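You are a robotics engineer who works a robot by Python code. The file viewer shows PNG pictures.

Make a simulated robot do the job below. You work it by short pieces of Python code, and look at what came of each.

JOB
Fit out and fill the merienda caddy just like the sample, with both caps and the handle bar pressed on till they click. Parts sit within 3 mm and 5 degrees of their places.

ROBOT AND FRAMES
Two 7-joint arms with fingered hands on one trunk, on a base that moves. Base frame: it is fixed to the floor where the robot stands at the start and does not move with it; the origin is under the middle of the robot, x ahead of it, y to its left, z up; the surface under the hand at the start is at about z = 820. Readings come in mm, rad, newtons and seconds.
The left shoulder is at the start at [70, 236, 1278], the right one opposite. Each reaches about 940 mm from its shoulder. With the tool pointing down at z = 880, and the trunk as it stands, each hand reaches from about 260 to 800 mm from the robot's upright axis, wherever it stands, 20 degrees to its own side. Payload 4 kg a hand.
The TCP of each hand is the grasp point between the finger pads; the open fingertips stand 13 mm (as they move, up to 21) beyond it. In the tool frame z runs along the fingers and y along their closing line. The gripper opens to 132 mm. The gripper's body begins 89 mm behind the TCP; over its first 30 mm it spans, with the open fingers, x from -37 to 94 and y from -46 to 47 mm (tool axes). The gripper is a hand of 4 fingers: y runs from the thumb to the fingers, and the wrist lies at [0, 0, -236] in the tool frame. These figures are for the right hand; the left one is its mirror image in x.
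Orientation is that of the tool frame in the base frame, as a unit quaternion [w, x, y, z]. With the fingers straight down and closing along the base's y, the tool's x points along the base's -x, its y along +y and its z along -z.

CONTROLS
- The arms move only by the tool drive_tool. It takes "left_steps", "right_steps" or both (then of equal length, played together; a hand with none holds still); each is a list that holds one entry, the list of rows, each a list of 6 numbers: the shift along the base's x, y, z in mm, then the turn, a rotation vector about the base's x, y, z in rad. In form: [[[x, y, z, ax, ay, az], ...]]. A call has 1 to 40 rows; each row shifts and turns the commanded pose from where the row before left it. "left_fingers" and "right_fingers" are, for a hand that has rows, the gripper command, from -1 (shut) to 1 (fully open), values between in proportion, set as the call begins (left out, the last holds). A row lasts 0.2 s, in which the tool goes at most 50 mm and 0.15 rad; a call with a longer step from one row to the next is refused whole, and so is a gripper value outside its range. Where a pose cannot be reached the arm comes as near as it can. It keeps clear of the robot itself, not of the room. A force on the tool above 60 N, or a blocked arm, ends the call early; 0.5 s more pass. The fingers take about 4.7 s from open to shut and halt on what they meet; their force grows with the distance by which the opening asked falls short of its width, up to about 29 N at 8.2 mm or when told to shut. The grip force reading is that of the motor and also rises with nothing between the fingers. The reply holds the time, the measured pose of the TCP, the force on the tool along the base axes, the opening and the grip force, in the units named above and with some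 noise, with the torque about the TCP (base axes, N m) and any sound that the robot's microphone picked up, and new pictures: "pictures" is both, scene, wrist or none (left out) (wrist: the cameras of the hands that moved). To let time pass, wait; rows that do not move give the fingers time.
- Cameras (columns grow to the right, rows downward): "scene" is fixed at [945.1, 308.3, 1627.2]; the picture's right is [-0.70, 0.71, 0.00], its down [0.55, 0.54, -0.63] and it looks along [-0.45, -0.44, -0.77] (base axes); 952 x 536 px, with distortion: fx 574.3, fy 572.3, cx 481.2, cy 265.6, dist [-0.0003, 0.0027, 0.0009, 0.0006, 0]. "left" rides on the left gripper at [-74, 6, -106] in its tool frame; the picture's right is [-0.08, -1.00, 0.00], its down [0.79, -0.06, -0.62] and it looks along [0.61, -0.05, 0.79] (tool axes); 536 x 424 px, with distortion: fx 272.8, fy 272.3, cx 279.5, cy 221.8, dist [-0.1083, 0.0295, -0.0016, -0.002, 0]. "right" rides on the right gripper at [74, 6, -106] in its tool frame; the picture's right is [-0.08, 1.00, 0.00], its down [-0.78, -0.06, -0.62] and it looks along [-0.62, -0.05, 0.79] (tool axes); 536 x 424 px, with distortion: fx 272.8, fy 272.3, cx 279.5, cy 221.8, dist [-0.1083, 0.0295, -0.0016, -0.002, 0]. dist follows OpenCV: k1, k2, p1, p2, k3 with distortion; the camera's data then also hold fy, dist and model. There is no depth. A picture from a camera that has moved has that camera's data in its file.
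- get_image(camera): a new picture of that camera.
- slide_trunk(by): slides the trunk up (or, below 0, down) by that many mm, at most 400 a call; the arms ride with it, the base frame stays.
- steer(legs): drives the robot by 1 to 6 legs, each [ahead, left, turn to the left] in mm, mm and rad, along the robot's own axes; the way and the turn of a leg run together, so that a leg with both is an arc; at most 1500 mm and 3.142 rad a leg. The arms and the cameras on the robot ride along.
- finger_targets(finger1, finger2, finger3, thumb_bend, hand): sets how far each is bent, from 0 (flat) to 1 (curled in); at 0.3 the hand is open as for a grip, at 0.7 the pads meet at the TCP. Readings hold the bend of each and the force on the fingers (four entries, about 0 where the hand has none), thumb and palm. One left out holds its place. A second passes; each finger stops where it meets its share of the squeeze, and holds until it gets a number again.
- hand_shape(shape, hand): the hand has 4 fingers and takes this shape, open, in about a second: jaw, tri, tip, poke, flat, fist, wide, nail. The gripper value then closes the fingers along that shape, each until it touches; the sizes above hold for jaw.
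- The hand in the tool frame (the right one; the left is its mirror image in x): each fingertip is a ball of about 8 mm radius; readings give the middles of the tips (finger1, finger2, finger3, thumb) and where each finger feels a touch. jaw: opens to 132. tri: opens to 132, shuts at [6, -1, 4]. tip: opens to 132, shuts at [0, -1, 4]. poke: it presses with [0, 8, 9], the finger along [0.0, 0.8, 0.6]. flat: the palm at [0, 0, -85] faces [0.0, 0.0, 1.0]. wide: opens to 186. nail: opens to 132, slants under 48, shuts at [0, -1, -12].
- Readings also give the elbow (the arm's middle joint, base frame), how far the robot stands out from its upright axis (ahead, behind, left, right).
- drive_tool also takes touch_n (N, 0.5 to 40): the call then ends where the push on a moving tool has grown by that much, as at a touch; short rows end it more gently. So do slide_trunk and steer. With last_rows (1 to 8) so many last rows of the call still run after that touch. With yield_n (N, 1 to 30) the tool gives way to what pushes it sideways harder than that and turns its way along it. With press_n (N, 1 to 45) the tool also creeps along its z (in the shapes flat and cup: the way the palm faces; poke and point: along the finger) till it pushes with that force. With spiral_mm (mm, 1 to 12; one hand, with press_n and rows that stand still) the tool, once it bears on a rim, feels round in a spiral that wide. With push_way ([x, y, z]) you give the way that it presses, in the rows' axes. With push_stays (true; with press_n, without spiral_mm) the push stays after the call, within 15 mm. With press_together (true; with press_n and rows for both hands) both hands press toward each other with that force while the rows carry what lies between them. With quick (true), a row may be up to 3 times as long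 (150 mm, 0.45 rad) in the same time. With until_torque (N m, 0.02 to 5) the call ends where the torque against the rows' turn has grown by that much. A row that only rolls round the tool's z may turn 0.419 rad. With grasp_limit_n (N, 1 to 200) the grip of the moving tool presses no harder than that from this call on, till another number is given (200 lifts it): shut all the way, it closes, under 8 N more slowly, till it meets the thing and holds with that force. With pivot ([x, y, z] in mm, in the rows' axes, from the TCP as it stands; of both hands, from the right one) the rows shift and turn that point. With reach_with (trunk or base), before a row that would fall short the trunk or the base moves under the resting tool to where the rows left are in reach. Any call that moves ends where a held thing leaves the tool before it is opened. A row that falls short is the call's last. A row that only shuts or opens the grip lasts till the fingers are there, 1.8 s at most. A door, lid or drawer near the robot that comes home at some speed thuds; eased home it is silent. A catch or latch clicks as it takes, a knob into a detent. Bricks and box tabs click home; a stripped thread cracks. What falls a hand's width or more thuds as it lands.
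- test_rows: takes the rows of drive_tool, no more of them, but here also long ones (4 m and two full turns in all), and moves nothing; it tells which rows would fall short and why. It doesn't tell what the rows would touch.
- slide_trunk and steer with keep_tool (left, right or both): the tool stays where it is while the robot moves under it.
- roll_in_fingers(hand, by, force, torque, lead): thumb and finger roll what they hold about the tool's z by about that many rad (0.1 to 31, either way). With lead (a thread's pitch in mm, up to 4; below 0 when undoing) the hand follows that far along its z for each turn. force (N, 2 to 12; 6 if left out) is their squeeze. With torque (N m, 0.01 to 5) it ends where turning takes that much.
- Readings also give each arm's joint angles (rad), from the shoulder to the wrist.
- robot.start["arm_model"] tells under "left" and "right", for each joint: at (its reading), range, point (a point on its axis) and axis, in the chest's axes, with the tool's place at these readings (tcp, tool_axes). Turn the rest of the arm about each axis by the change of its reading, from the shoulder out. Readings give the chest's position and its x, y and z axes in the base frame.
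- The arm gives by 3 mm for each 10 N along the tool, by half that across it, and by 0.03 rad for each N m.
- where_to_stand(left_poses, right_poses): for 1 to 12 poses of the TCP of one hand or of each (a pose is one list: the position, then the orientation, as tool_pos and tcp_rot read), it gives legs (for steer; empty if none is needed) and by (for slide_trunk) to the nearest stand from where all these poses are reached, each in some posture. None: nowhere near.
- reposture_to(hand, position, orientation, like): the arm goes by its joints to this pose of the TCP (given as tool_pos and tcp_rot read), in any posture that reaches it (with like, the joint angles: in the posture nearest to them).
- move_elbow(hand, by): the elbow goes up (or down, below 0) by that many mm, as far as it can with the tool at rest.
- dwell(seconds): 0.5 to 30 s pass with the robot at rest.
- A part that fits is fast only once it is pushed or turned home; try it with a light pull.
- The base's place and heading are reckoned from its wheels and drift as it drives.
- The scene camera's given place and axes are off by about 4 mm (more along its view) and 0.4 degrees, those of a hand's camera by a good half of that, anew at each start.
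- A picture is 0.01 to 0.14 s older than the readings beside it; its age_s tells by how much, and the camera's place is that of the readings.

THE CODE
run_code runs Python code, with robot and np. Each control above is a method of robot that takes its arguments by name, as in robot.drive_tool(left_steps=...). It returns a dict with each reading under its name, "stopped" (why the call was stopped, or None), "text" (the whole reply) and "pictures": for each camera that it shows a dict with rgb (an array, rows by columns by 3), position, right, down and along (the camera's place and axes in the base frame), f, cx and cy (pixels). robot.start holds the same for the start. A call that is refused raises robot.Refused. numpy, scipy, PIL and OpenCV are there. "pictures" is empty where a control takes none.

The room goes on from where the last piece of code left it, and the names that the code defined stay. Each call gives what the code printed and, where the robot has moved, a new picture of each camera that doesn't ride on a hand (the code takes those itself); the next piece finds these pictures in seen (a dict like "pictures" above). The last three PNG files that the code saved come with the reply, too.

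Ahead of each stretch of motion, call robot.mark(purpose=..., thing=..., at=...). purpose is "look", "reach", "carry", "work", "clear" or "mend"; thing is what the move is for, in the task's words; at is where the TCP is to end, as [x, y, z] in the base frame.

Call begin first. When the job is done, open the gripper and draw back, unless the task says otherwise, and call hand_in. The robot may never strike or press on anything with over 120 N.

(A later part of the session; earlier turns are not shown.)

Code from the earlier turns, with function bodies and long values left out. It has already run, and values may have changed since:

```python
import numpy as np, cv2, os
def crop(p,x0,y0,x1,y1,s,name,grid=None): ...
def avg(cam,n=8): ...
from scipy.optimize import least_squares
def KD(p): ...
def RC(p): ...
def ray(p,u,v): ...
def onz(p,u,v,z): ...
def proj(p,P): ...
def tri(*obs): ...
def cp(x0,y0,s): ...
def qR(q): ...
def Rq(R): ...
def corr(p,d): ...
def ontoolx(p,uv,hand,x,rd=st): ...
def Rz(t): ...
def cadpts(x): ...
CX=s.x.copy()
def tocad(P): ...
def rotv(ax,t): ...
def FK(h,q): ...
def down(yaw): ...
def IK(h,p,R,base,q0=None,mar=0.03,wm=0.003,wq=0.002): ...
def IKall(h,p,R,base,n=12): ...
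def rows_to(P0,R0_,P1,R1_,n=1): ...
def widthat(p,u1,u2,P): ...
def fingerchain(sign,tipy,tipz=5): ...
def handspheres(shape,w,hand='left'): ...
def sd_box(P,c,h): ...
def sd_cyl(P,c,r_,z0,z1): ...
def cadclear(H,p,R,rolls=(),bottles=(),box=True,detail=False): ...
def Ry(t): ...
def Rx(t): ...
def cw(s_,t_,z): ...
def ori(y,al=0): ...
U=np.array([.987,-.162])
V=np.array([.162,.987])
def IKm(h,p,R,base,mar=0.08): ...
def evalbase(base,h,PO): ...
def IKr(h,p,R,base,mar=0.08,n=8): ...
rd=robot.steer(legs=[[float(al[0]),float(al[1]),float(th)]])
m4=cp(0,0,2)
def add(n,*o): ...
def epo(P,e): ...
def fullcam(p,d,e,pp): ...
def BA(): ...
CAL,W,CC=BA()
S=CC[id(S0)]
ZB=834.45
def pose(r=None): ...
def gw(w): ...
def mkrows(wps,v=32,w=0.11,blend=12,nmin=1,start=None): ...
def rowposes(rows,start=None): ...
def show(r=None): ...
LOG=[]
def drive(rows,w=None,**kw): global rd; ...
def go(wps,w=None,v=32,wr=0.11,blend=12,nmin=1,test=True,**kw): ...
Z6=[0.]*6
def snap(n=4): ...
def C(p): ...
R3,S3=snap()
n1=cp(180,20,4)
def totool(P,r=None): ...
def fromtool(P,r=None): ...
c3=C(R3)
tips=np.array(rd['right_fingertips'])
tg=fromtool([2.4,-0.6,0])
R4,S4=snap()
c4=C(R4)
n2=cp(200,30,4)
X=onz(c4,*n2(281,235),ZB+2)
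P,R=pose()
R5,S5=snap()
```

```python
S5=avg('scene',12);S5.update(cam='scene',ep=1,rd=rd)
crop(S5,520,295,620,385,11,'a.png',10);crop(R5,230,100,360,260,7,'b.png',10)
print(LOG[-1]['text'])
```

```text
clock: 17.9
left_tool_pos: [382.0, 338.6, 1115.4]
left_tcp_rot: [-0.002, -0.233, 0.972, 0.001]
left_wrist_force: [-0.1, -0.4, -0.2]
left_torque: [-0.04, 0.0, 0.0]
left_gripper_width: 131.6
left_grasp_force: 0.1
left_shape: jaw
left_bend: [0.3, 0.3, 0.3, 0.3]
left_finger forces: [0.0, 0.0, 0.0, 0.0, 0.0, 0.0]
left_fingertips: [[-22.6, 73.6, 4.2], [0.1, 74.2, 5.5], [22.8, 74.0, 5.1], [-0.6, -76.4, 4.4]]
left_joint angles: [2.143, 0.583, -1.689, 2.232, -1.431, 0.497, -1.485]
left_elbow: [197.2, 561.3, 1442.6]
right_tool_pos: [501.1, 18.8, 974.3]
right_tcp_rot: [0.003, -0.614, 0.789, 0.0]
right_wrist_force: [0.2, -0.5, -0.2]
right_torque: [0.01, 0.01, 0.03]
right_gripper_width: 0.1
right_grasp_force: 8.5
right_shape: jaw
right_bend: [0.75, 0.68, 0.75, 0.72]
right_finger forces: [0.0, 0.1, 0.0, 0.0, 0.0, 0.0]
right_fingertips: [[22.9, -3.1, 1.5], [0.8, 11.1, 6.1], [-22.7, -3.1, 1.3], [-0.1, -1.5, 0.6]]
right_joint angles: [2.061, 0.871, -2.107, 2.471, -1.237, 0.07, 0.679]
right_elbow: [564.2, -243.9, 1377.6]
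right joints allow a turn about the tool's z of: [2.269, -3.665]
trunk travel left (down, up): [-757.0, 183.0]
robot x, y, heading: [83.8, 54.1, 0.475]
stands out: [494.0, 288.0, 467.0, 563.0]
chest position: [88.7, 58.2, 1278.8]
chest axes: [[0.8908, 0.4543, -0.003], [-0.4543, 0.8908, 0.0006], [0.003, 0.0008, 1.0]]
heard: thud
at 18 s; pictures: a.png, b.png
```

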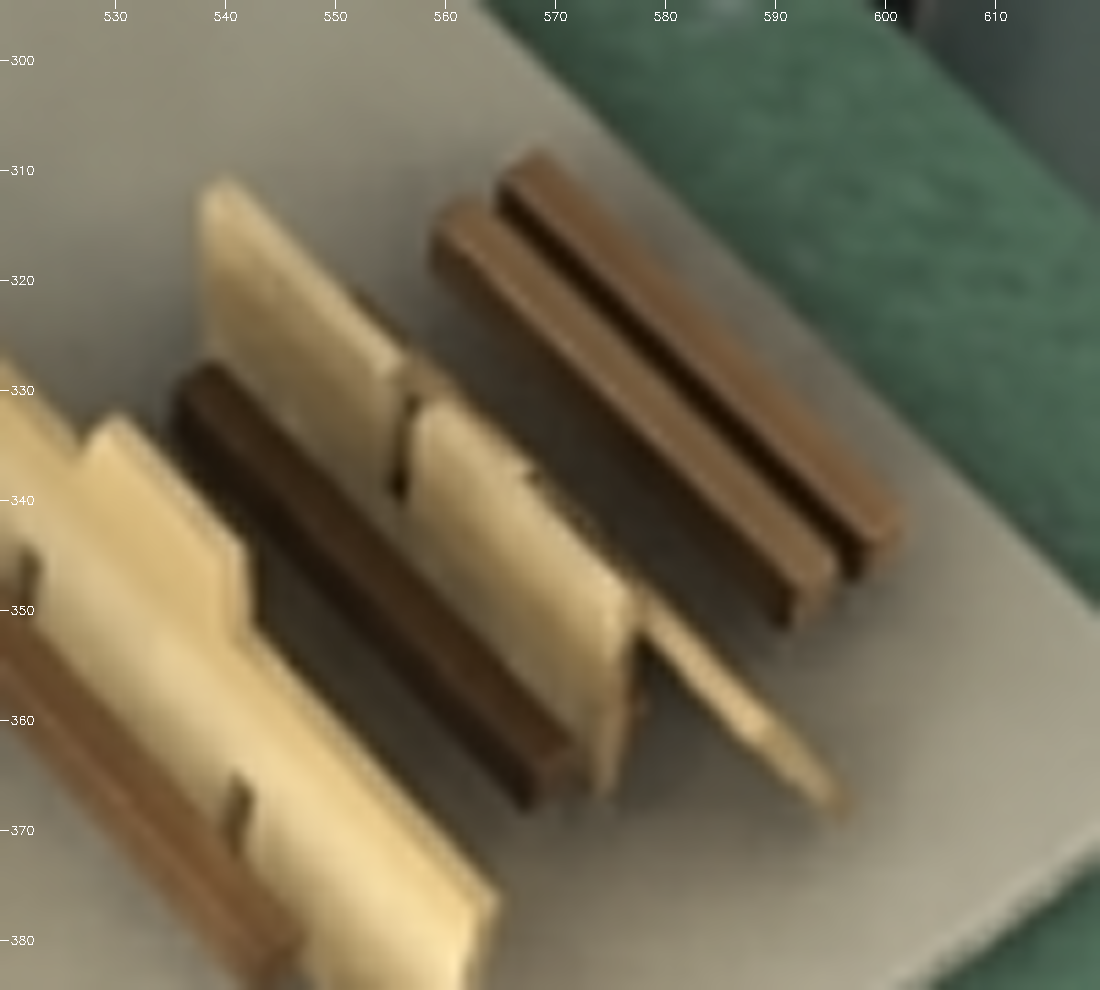

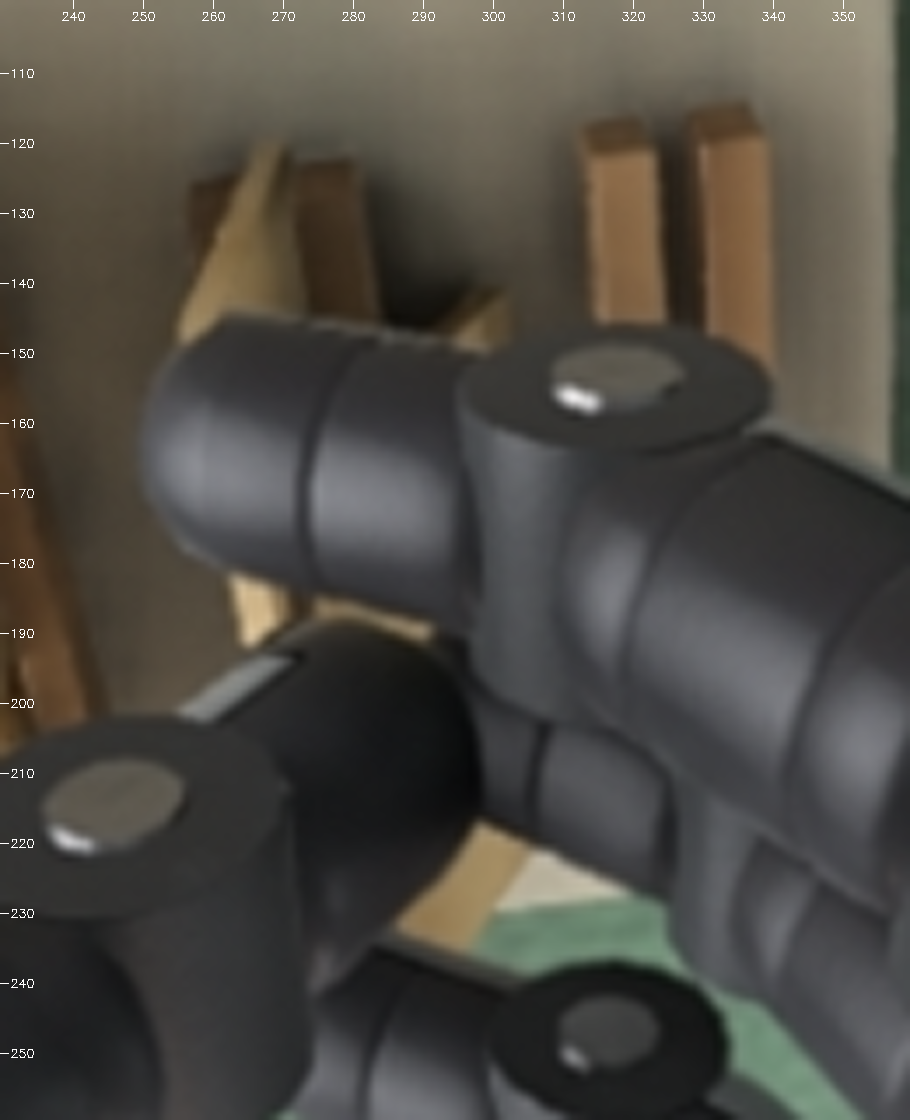

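```python
e1=cp(520,295,11);e2=cp(230,100,7);c5=C(R5)
def uv(P): return np.array([P[:2]@U,P[:2]@V,P[2]-ZB])
def fromuv(u,v,h): return np.r_[np.linalg.solve(np.array([U,V]),[u,v]),ZB+h]
print('bottom +v',uv(onz(S,*e1(840,812),ZB+1)),'top +v',uv(onz(S,*e1(762,730),ZB+48)),'notch',uv(onz(S,*e1(530,475),ZB+48)))
print('bottom -v',uv(onz(c5,*e2(490,292),ZB+1)),'d2',uv(W['d2a']),uv(W['d2b']),'dl',uv(W['dla']),'d1',uv(W['d1a']))
tg=fromuv(492,200,85)
robot.mark(purpose='mend',thing='fallen short divider',at=[float(x) for x in fromuv(495,203,45)])
go([(tg,ori(80.3))],w=14,v=25)
R6,S6=snap()
crop(R6,0,0,536,424,2,'a.png',50);crop(R6,200,10,370,230,5,'b.png',20)
```

```text
bottom +v [478.24 213.     1.  ] top +v [502.07 212.33  48.  ] notch [500.1  163.92  48.  ]
bottom -v [476.62 125.29   1.  ] d2 [502.75 189.2   55.57] [502.03 104.45  55.43] dl [552.88 212.63  56.52] d1 [452.23 189.66  55.57]
t 19.8 stopped None | P [515.8 120.2 919.8] yaw 80.02 z [0.001, -0.004, -1.0] | F [-0.5, 0.6, -0.1] T [0.0, -0.03, -0.02] | w 15.8 g 0.1 [0.1, 0.0, 0.0, 0.1, 0.1, 0.0]
   tips [[23.6, 15.2, 4.9], [-0.1, 15.3, 5.7], [-22.5, 14.9, 4.8], [0.3, -17.4, 3.2]] q [1.871, 0.543, -2.089, 2.169, -1.136, 0.014, 0.639] chest [90.3, 57.8, 1276.8]
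   * right joints allow a turn about the tool's z of: [2.443, -3.665]
at 20 s; pictures: scene, a.png, b.png
```

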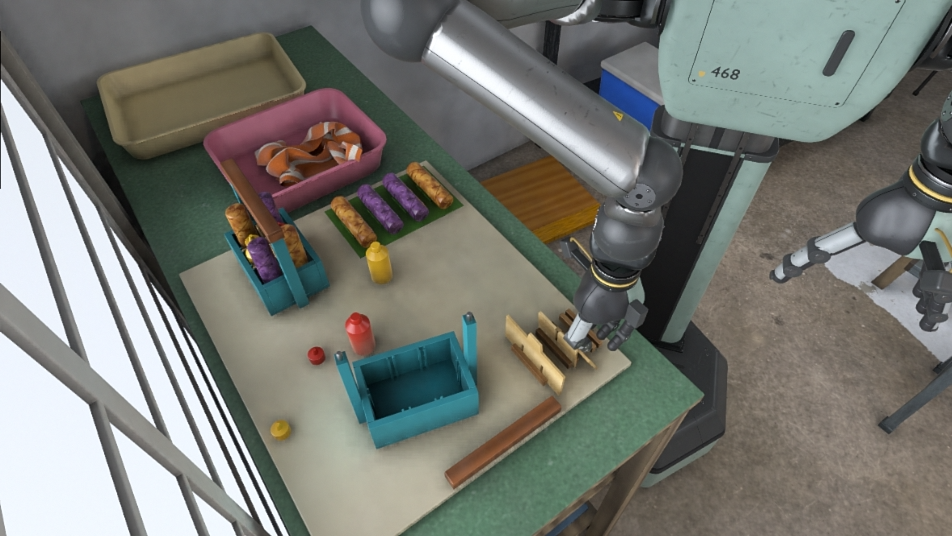

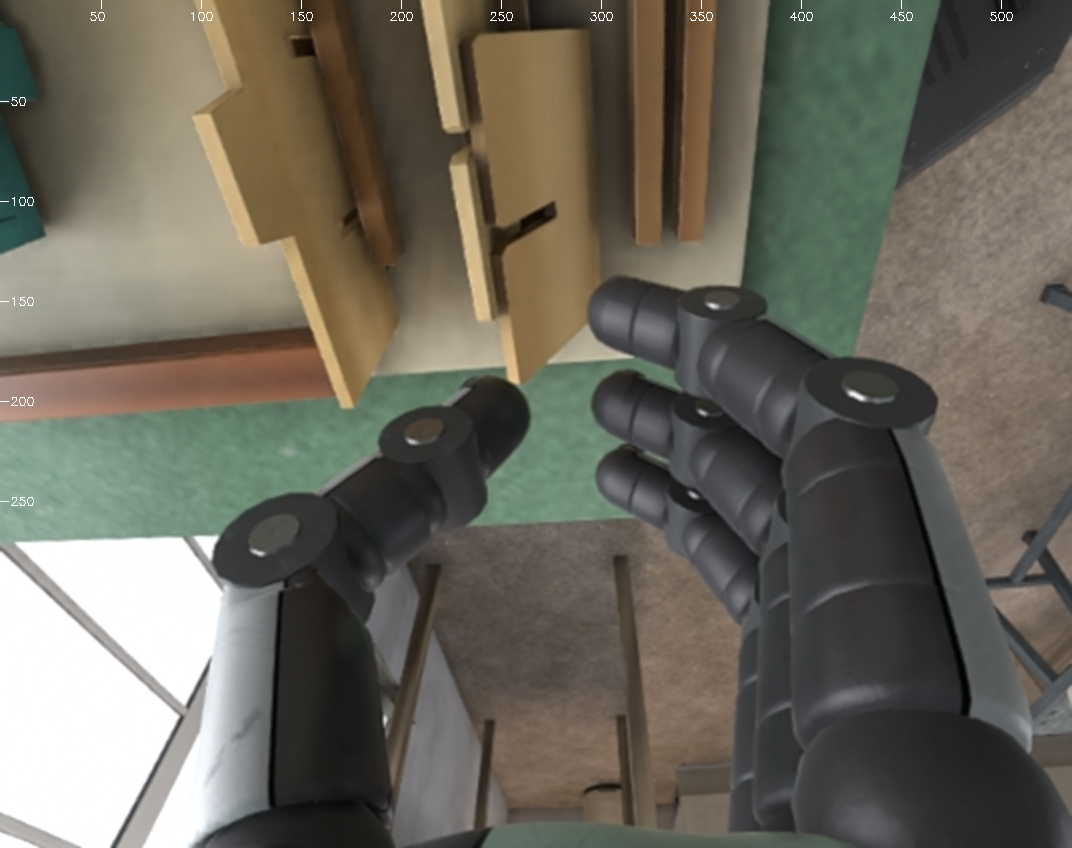

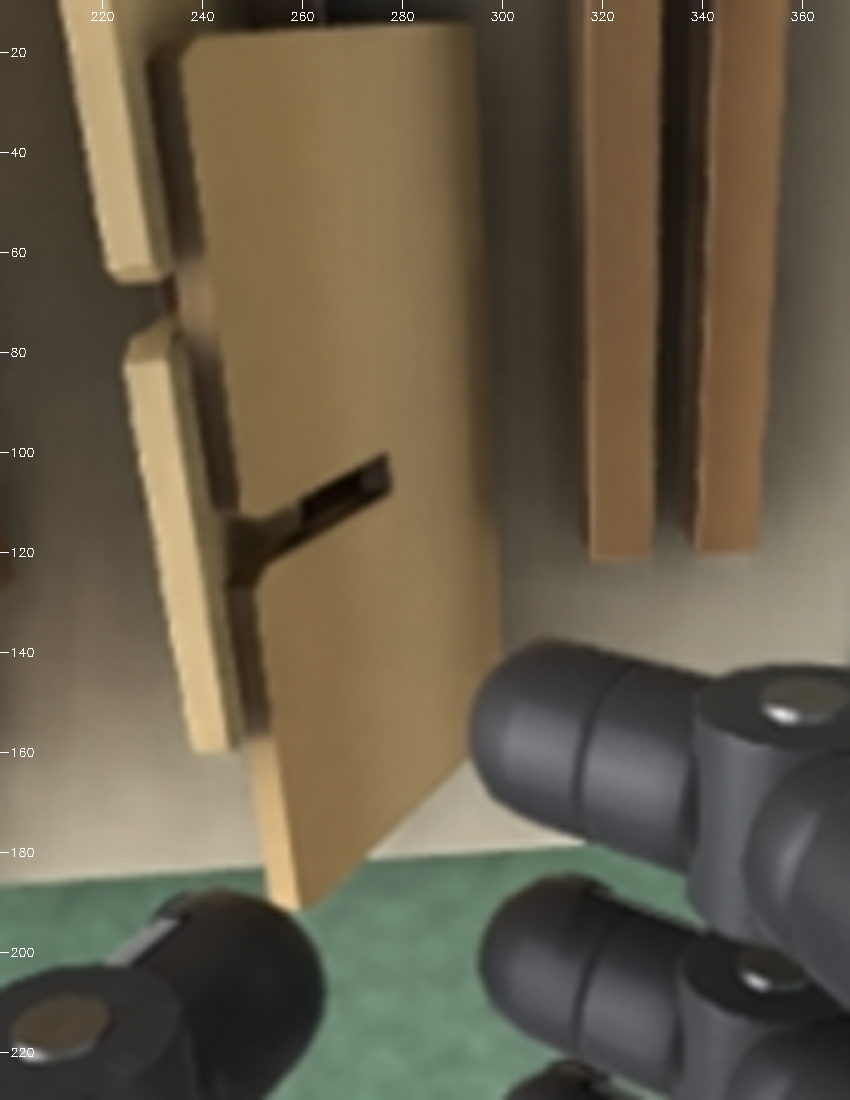

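```python
g1=cp(200,10,5)
# fingertip balls seen in the hand camera tie that camera to the tool
TIPOBS=[(R3,[23.0,19.9,5.1],n1(571,541)),(R3,[0.3,20.0,5.0],n1(566,722)),(R3,[-22.7,19.9,5.0],n1(563,871)),(R6,[23.1,15.1,5.0],g1(548,722)),(R6,[0.2,15.2,5.2],g1(556,957))]
for p,t,o in TIPOBS: print(proj(C(p),fromtool(t,p['rd']))[0]-o)
c6=C(R6)
print('d2 end',uv(onz(c6,*g1(211,752),890)),'dl end',uv(onz(c6,*m4(347,407),891)),'tab',uv(onz(c6,*m4(251,246),907)),uv(onz(c6,*m4(203,115),907)),uv(W['taba']),uv(W['tabb']))
for h in (48,50,52):
    print(h,'top +v',uv(onz(c6,*g1(303,910),ZB+h)),uv(onz(c6,*g1(273,908),ZB+h-2)),'top -v',uv(onz(c6,*g1(183,55),ZB+h)),'slot',uv(onz(c6,*g1(248,548),ZB+h)))
print('bottom',uv(onz(c6,*g1(472,25),ZB+2)),uv(onz(c6,*g1(503,650),ZB+2)))
print('rail',uv(onz(c6,*g1(588,560),ZB+10)),uv(onz(c6,*g1(654,558),ZB+10)),uv(onz(c6,*g1(695,552),ZB+10)),uv(onz(c6,*g1(757,550),ZB+10)))
```

```text
[-2.4   2.53]
[-1.41  1.41]
[-1.46  0.3 ]
[-0.61  3.86]
[-1.44  1.08]
d2 end [507.39 189.03  55.55] dl end [552.22 211.75  56.55] tab [551.74 158.72  72.55] [551.01 133.16  72.55] [552.19 159.09  72.63] [551.85 133.24  72.61]
48 top +v [501.27 213.8   48.  ] [505.13 214.4   46.  ] top -v [500.59 127.41  48.  ] slot [501.32 170.38  48.  ]
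50 top +v [501.   212.59  50.  ] [504.81 213.2   48.  ] top -v [500.33 127.44  50.  ] slot [501.05 169.78  50.  ]
52 top +v [500.73 211.38  52.  ] [504.49 212.    50.  ] top -v [500.07 127.46  52.  ] slot [500.78 169.19  52.  ]
bottom [473.68 126.88   2.  ] [473.84 201.37   2.  ]
rail [462.59 186.88  10.  ] [453.97 187.25  10.  ] [448.61 186.84  10.  ] [440.47 187.12  10.  ]
at 20 s; pictures: none, as the robot has not moved
```

```python
O=ori(80.4)
go([(fromuv(500.5,203,68),O),(fromuv(500,203,52),O),(fromuv(496.5,203,43),O)],v=6,blend=3,touch_n=3)
print(uv(pose()[0]))
R7,S7=snap()
crop(R7,130,20,400,300,4,'a.png',20)
```

```text
t 22.3 stopped None | P [523.8 120.5 878. ] yaw 80.51 z [-0.003, 0.0, -1.0] | F [-0.5, 0.0, 0.2] T [0.01, -0.02, 0.03] | w 15.8 g 0.0 [0.1, 0.0, 0.1, 0.0, 0.1, 0.0]
   tips [[23.6, 15.2, 4.9], [-0.1, 15.3, 5.7], [-22.5, 14.9, 4.8], [0.3, -17.4, 3.2]] q [1.778, 0.536, -2.131, 2.096, -1.087, -0.066, 0.56] chest [90.3, 57.6, 1276.8]
   * right joints allow a turn about the tool's z of: [2.443, -3.665]
[497.47 203.79  43.55]
at 22 s; pictures: scene, a.png
```

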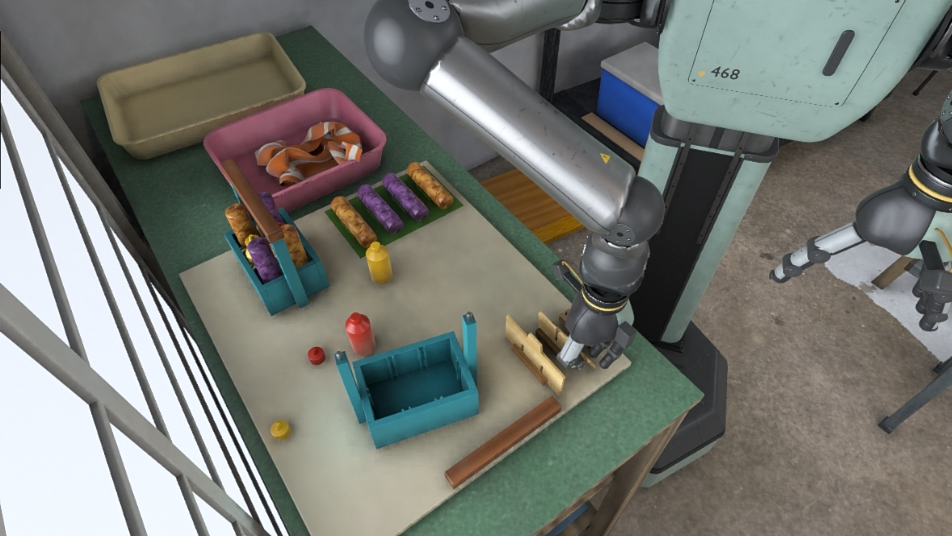

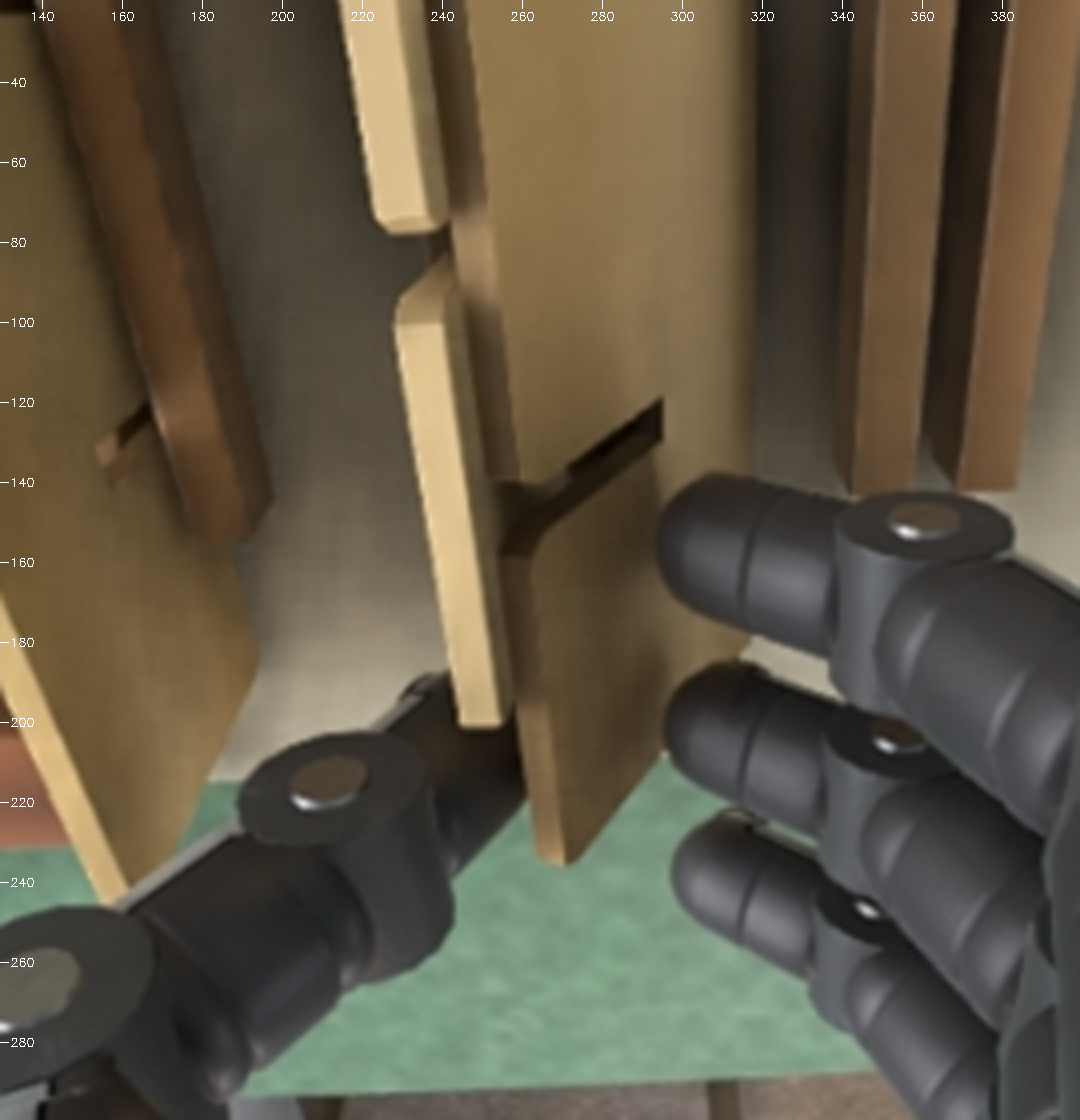

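```python
go([(fromuv(484,202.5,44),O),(fromuv(471.5,202,46),O)],w=10,v=3,blend=3)
print(uv(pose()[0]))
R8,S8=snap()
crop(R8,130,20,400,300,4,'a.png',20);crop(S8,520,275,650,395,8,'b.png',10)
```

```text
t 24.7 stopped None | P [497.7 121.2 879.7] yaw 80.51 z [-0.003, 0.0, -1.0] | F [0.2, 1.5, -0.4] T [0.0, 0.0, 0.03] | w 9.9 g 0.0 [0.0, 0.0, 0.0, 0.0, 0.1, 0.0]
   tips [[23.1, 13.2, 5.3], [-0.3, 13.6, 4.5], [-22.7, 12.9, 4.7], [0.0, -13.1, 3.5]] q [1.778, 0.499, -2.122, 2.161, -1.093, -0.091, 0.653] chest [89.1, 57.9, 1276.8]
   * right joints allow a turn about the tool's z of: [2.443, -3.665]
[471.6  200.25  45.25]
at 25 s; pictures: scene, a.png, b.png
```

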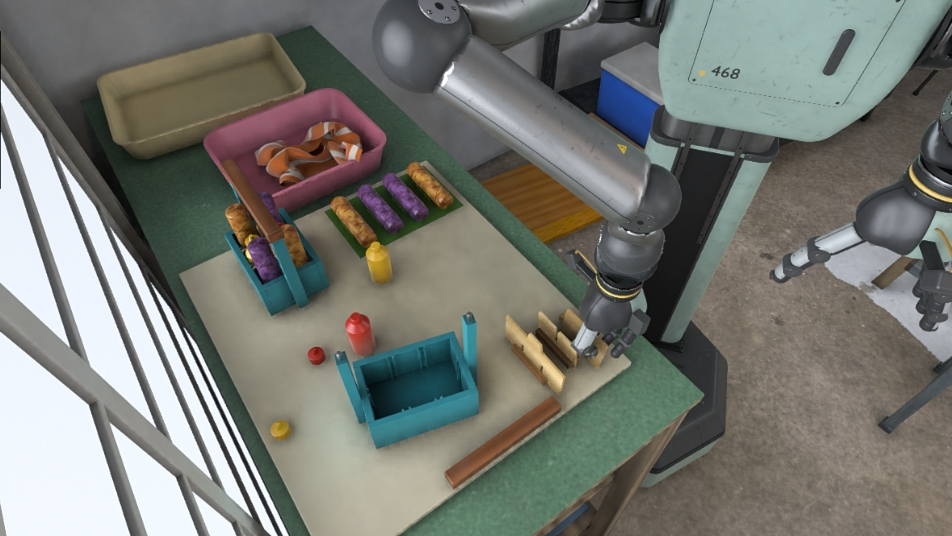

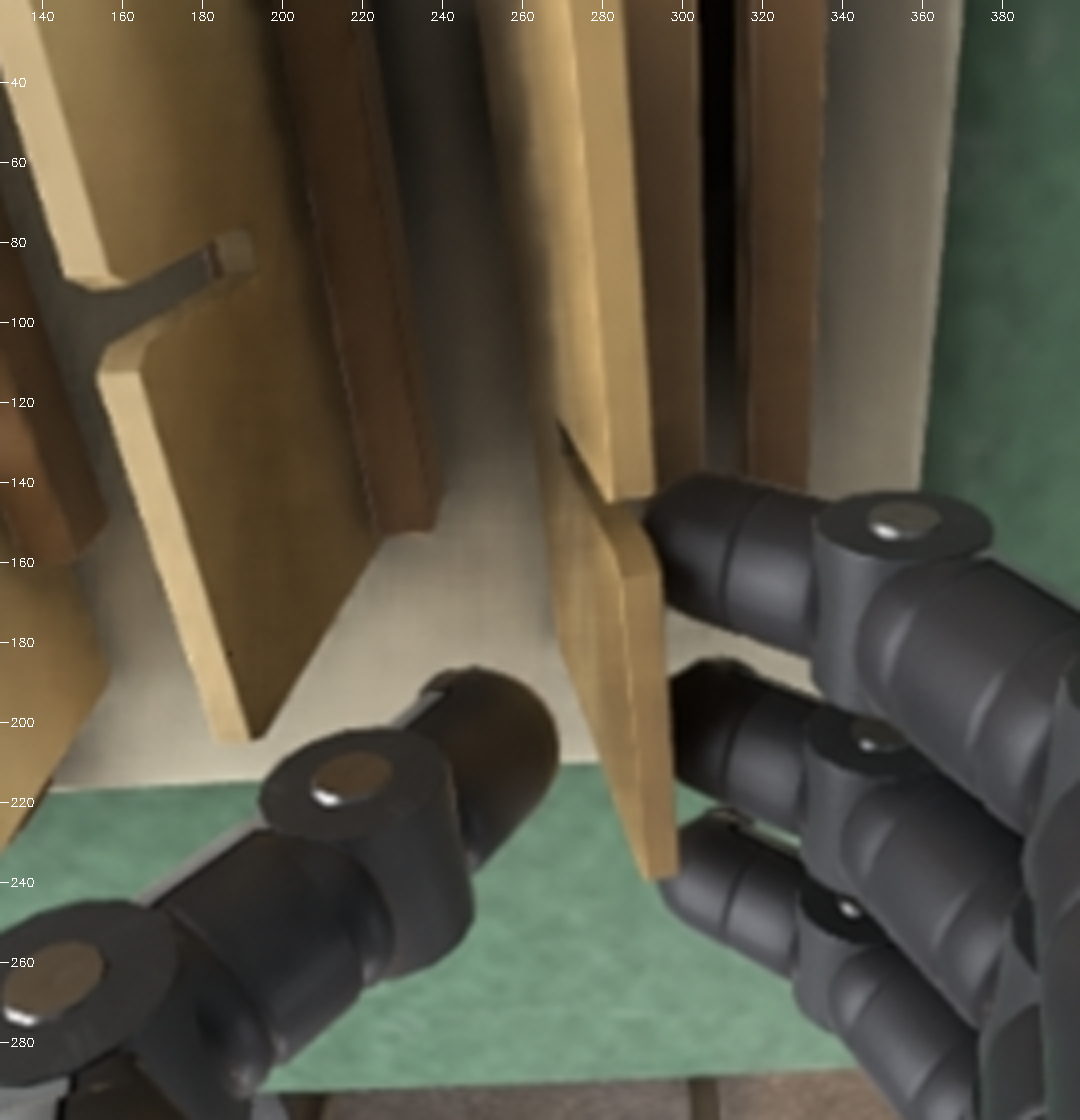

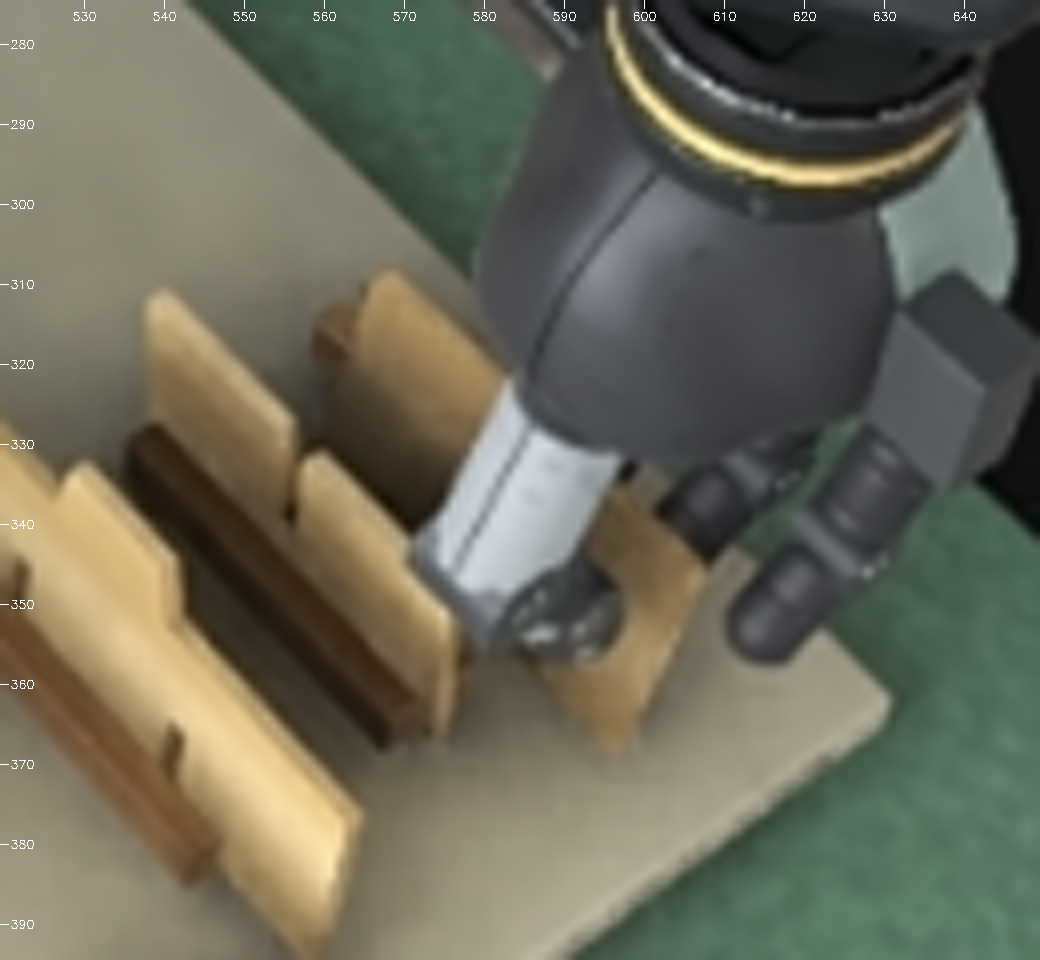

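```python
go([(fromuv(471.2,176,46),O)],v=5)
print(uv(pose()[0]))
P,R=pose()
drive([list(np.r_[U*0.3,0,0,0,0])]*4+[Z6]*2,w=2.5,grasp_limit_n=5)
R9,S9=snap()
crop(R9,130,20,400,300,4,'a.png',20)
```

```text
t 26.4 stopped None | P [493.3  98.  882.3] yaw 80.51 z [-0.003, 0.003, -1.0] | F [-0.1, 0.7, 0.3] T [0.02, -0.01, 0.0] | w 9.9 g 0.0 [0.0, 0.0, 0.0, 0.0, 0.0, 0.0]
   tips [[23.1, 13.2, 5.3], [-0.3, 13.6, 4.5], [-22.7, 12.9, 4.7], [0.0, -13.1, 3.5]] q [1.787, 0.562, -2.14, 2.225, -1.096, -0.12, 0.646] chest [89.1, 57.6, 1276.8]
   * right joints allow a turn about the tool's z of: [2.269, -3.665]
[471.01 176.64  47.85]
t 28.4 stopped None | P [493.5  97.9 882.2] yaw 80.51 z [-0.003, 0.003, -1.0] | F [-0.2, 0.0, 1.3] T [-0.02, -0.01, 0.0] | w 0.0 g 4.9 [1.9, 1.7, 1.9, 0.0, 5.5, 0.0]
   tips [[23.1, 7.9, 5.9], [0.1, 7.6, 6.4], [-23.2, 8.3, 6.2], [0.4, -9.2, 4.0]] q [1.787, 0.564, -2.14, 2.224, -1.096, -0.12, 0.644] chest [88.9, 57.8, 1276.8]
   * right_mean force: [0.25, 0.26, 1.54]
   * right_touch: [[22.8, 1.2, 4.8], [0.2, 1.1, 5.0], [-23.8, 1.2, 4.8], [0.0, -3.1, 4.8]]
   * right joints allow a turn about the tool's z of: [2.443, -3.665]
at 28 s; pictures: scene, a.png
```

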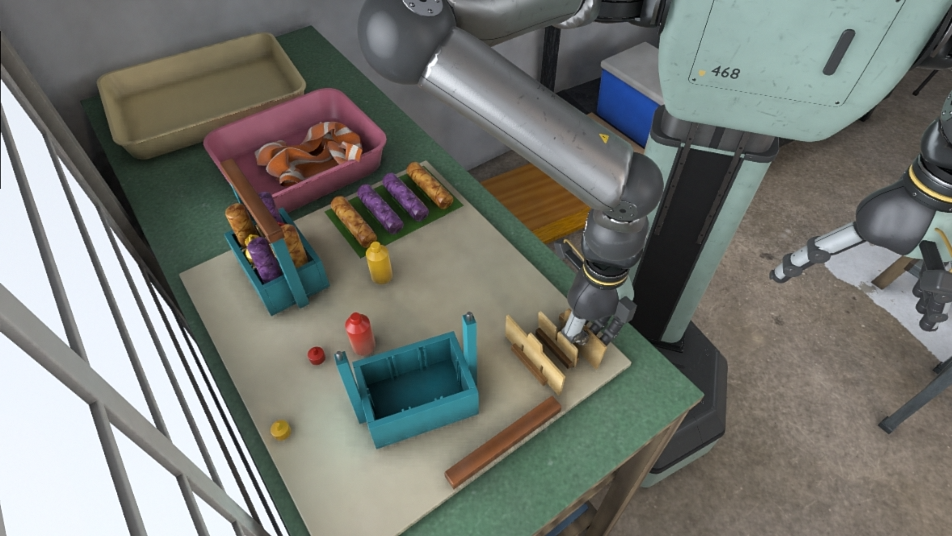

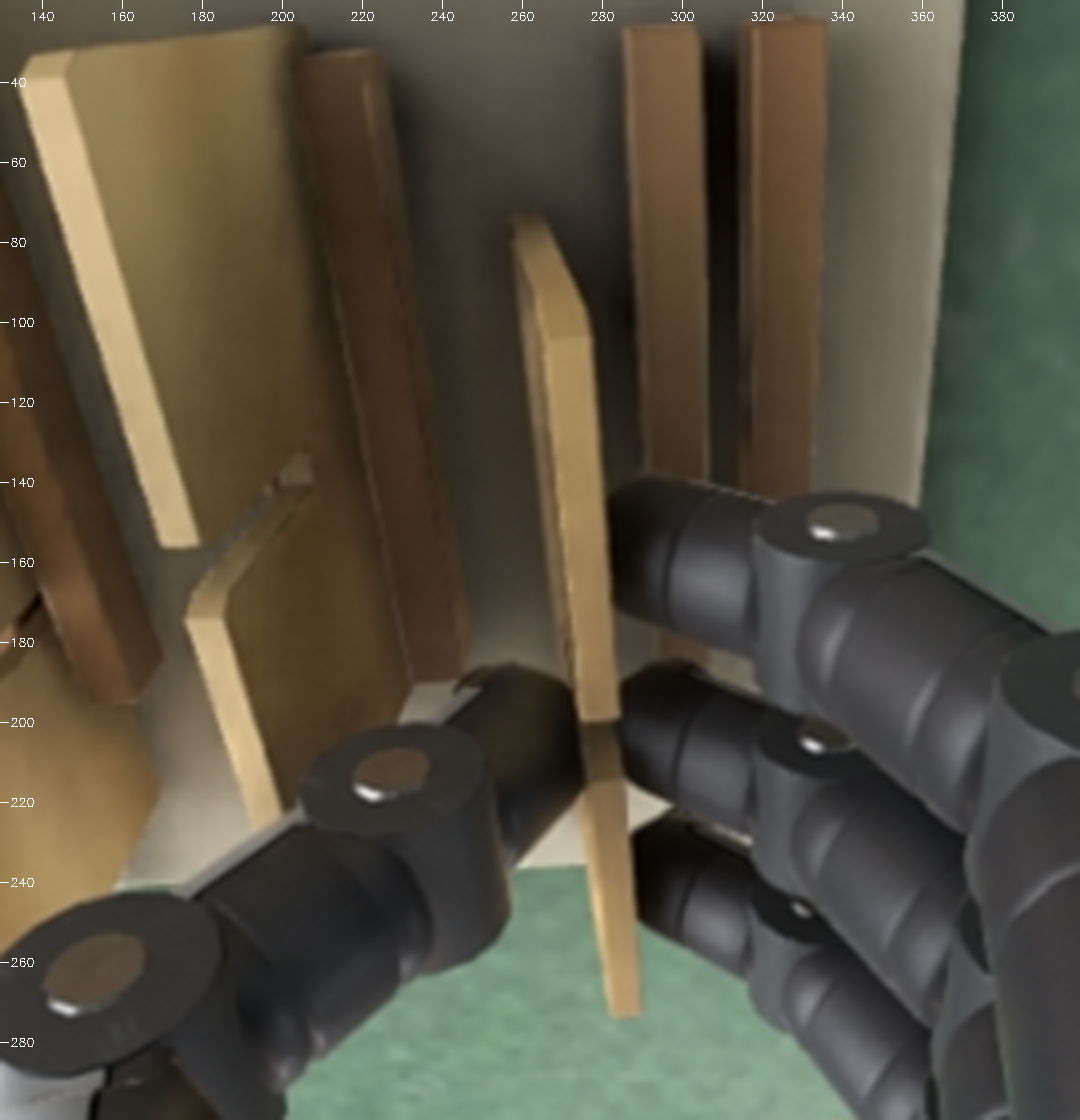

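```python
q1=cp(130,20,4)
def ontoolz(p,uv_,z):
    c_=C(p);P,R=pose(p['rd']);o,d=ray(c_,*uv_);o=R.T@(o-P);d=R.T@d;return o+d*(z-o[2])/d[2]
print([ontoolz(R9,q1(*q),z) for q,z in [((567,340),-7.8),((626,1017),-7.8),((525,213),45.7)]])
drive([[0,0,2,0,0,0]]*2)
Ra,_=snap(2)
rd=robot.dwell(seconds=1.5);show()
Rb,Sb=snap(2)
crop(np.concatenate([p['rgb'][50:290,230:320] for p in (R9,Ra,Rb)],1),0,0,270,240,4,'a.png')
```

```text
[array([49.65,  1.48, -7.8 ]), array([-35.01,   1.32,  -7.8 ]), array([51.81, -4.78, 45.7 ])]
t 29.1 stopped None | P [493.9  96.3 885.8] yaw 80.51 z [-0.003, 0.003, -1.0] | F [-0.4, -0.9, -0.5] T [0.03, 0.01, 0.02] | w 0.0 g 4.8 [1.8, 1.5, 1.8, 0.0, 5.2, 0.0]
   tips [[23.1, 7.9, 5.9], [0.1, 7.6, 6.4], [-23.2, 8.3, 6.2], [0.4, -9.2, 4.0]] q [1.796, 0.569, -2.136, 2.231, -1.101, -0.112, 0.646] chest [89.1, 57.7, 1276.7]
   * right_touch: [[22.8, 1.2, 5.3], [-0.4, 0.9, 4.8], [-23.0, 0.9, 5.4], [0.7, -3.0, 4.4]]
   * right joints allow a turn about the tool's z of: [2.269, -3.665]
t 30.6 stopped None | P [493.8  96.4 885.7] yaw 80.51 z [-0.003, 0.0, -1.0] | F [0.2, 0.0, 0.4] T [0.05, 0.0, -0.04] | w 0.0 g 5.3 [1.8, 1.6, 1.8, 0.1, 5.2, 0.0]
   tips [[23.1, 7.9, 5.9], [0.1, 7.6, 6.4], [-23.2, 8.3, 6.2], [0.4, -9.2, 4.0]] q [1.796, 0.569, -2.136, 2.231, -1.101, -0.112, 0.646] chest [89.1, 57.7, 1276.8]
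   * right_mean force: [0.21, 0.09, -0.19]
   * right_touch: [[22.6, 1.1, 4.9], [-0.3, 1.1, 4.5], [-22.6, 0.7, 4.7], [-0.1, -2.8, 4.7]]
at 31 s; pictures: scene, a.png
```

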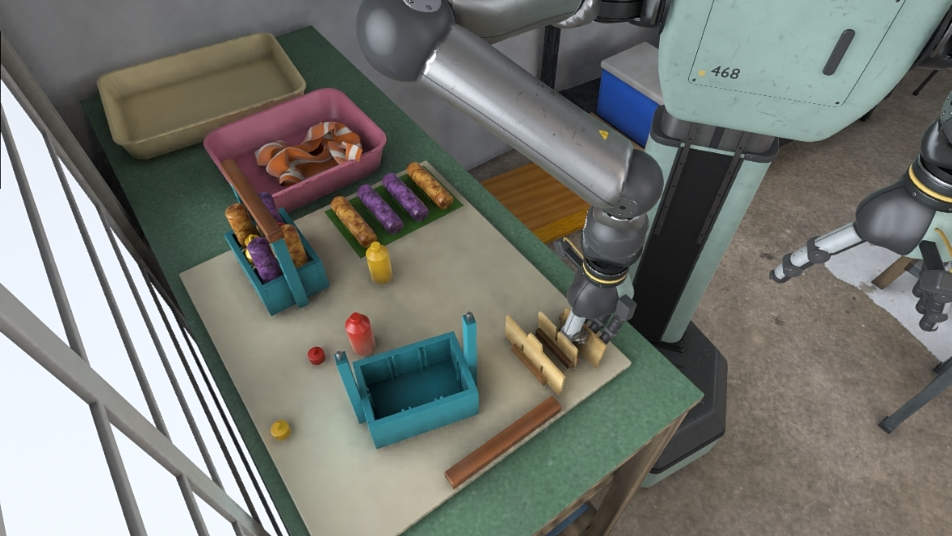

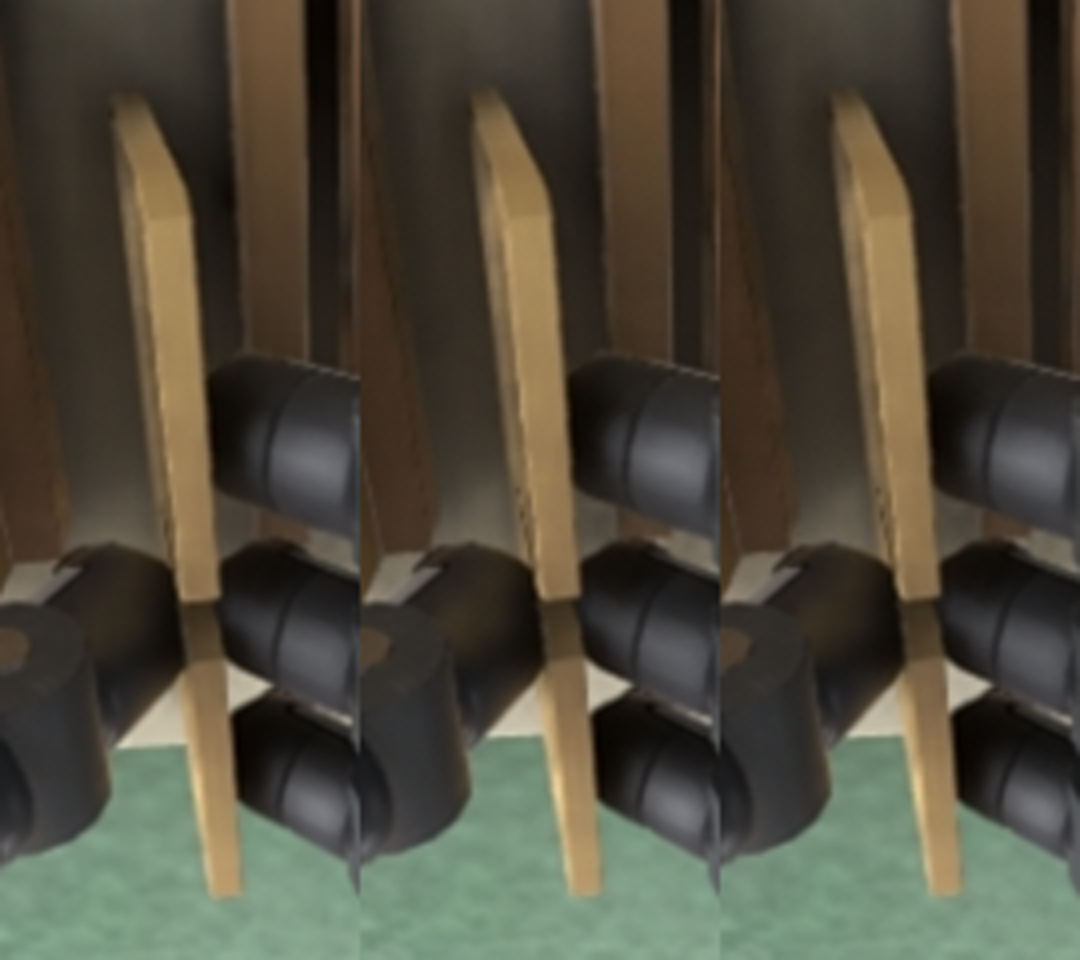

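```python
s=least_squares(lambda x:(proj(S,cadpts(x)[0])-cadpts(x)[1]).ravel(),CX);CX=s.x.copy();cy=np.degrees(CX[2]);print(CX,cy)
print([tocad(W[k]) for k in('c--','c-+','ci--','ci-+')])
FT=dict(f=([8,20,45,74],[27,36.5,53,68.2],[-10,-12.8,-16,-17.2],[39.3,47.3,56,56.6],[-45,-44.5,-48,-49.2]),t=([8,21.8,47,76],[18.5,30.1,51,73.6],[-14,-14.3,-15,-13.5],[38.2,48.8,58,59.2],[-42.4,-43.6,-47,-45.6]))
def fingerchain(sign,tipy,tipz=5):
    T=FT['f' if sign>0 else 't'];i_=lambda k:np.interp(tipy,T[0],T[k])
    return [np.array([sign*p[0],p[1]]) for p in ((31,-92),(i_(3),i_(4)),(i_(1),i_(2)),(tipy,tipz))]
def platepts(x0,x1,z0,z1,y0,y1):
    return np.array([[x,y0+(y1-y0)*t,z0+(z1-z0)*t,2.1] for x in np.linspace(x0,x1,15) for t in np.linspace(0,1,7)])
OBS={'rb':('c',[730.5,-159.6],19,0,84),'yb':('c',[619.3,-248.2],19,0,84),'d2':('b',[504,147,28],[5,43,28]),'dl':('b',[552,146,28],[3,67,28.5]),'tab':('b',[552,146,36],[3,13,37]),'sample':('b',[791,-257,96],[55,96,96])}
def pathclear(rows,H,rolls=(),bottles=(),skip=(),start=None):
    worst={}
    for P,R in rowposes(rows,start):
        d=cadclear(H,tocad(P),Rz(-CX[2])@R,rolls,bottles,detail=True)
        Q=H[:,:3]@R.T+P;Q[:,2]-=ZB;Quv=np.c_[Q[:,:2]@U,Q[:,:2]@V,Q[:,2]]
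        for k,o in OBS.items():
            d[k]=((sd_cyl(Q,*o[1:]) if o[0]=='c' else sd_box(Quv,*o[1:]))-H[:,3]).min()
        d['board']=(Q[:,2]-H[:,3]).min();d['window']=(965-Quv[:,0]-H[:,3]).min()
        for k,v_ in d.items(): worst[k]=min(worst.get(k,1e9),v_)
    return {k:round(float(v_),1) for k,v_ in worst.items() if v_<40 and k not in skip}
def lean(R,deg): return R@Rx(np.radians(deg))   # + : tool z toward the thumb (wrist toward the fingers)
Hh=np.r_[handspheres('jaw',0),platepts(-35,51,-8,47,1.4,-5)]
P,R=pose();Oc=lean(ori(cy+90),-3)
wps=[(P+[0,0,85],R),(cw(-170,-55,152),ori(74)),(cw(-85,-80,152),ori(68)),(cw(5,-60,148),ori(cy+90)),(cw(19,8,132),Oc)]
rows=mkrows(wps,v=24,blend=16);print(len(rows),pathclear(rows,Hh))
print(robot.test_rows(right_steps=[rows])['text'])
```

```text
[733.01 -27.94  -0.45  77.03  53.4   68.62   9.85  13.87   8.36 172.11   8.92] -25.585506144172104
[array([-76.87, -52.88,  70.07]), array([-76.96,  54.06,  70.09]), array([-67.08, -43.1 ,  70.1 ]), array([-66.51,  44.68,  69.95])]
22 {'box': 13.7, 'post-1': 29.6, 'post1': 5.3, 'rb': 32.2, 'd2': 4.0, 'tab': 27.4, 'board': 5.9}
every row is in reach
right fingertips at the last pose, as now bent (base frame): [[737.0, -45.0, 960.0], [747.0, -25.0, 960.0], [757.0, -4.0, 960.0], [763.0, -32.0, 962.0]]
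at 31 s; pictures: scene
```

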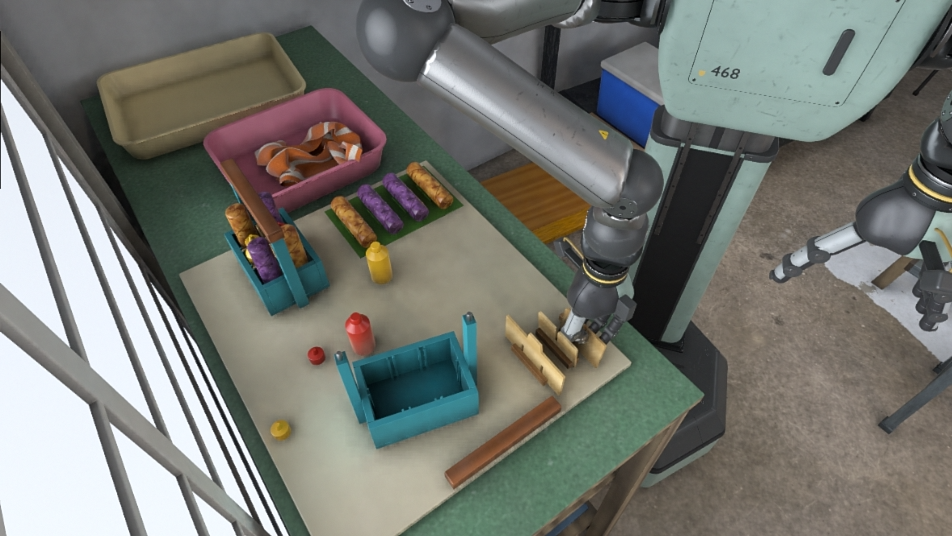

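```python
robot.mark(purpose='carry',thing='first short divider',at=[float(x) for x in cw(22,8,58)])
wps[-1]=(cw(18,8,128),Oc)
go(wps,v=24,blend=16)
print(tocad(pose()[0]))
R10,S10=snap()
crop(R10,130,20,460,300,4,'a.png',20);crop(S10,325,280,490,455,6,'b.png',10)
```

```text
t 35.4 stopped None | P [753.8 -26.9 961.8] yaw 64.52 z [-0.036, 0.02, -0.999] | F [0.1, -0.3, -0.2] T [0.04, 0.0, 0.0] | w 0.0 g 4.6 [2.0, 1.3, 1.9, 0.1, 5.3, 0.0]
   tips [[23.1, 7.9, 5.9], [0.1, 7.6, 6.4], [-23.2, 8.3, 6.2], [0.4, -9.2, 4.0]] q [1.972, 0.866, -2.222, 1.545, -1.234, 0.304, -0.012] chest [89.7, 56.2, 1278.6]
   * right_touch: [[22.3, 0.6, 5.2], [0.2, 1.1, 5.3], [-22.7, 1.2, 4.7], [-0.3, -3.6, 4.7]]
   * right joints allow a turn about the tool's z of: [2.967, -2.967]
[ 18.3    9.92 127.35]
at 35 s; pictures: scene, a.png, b.png
```

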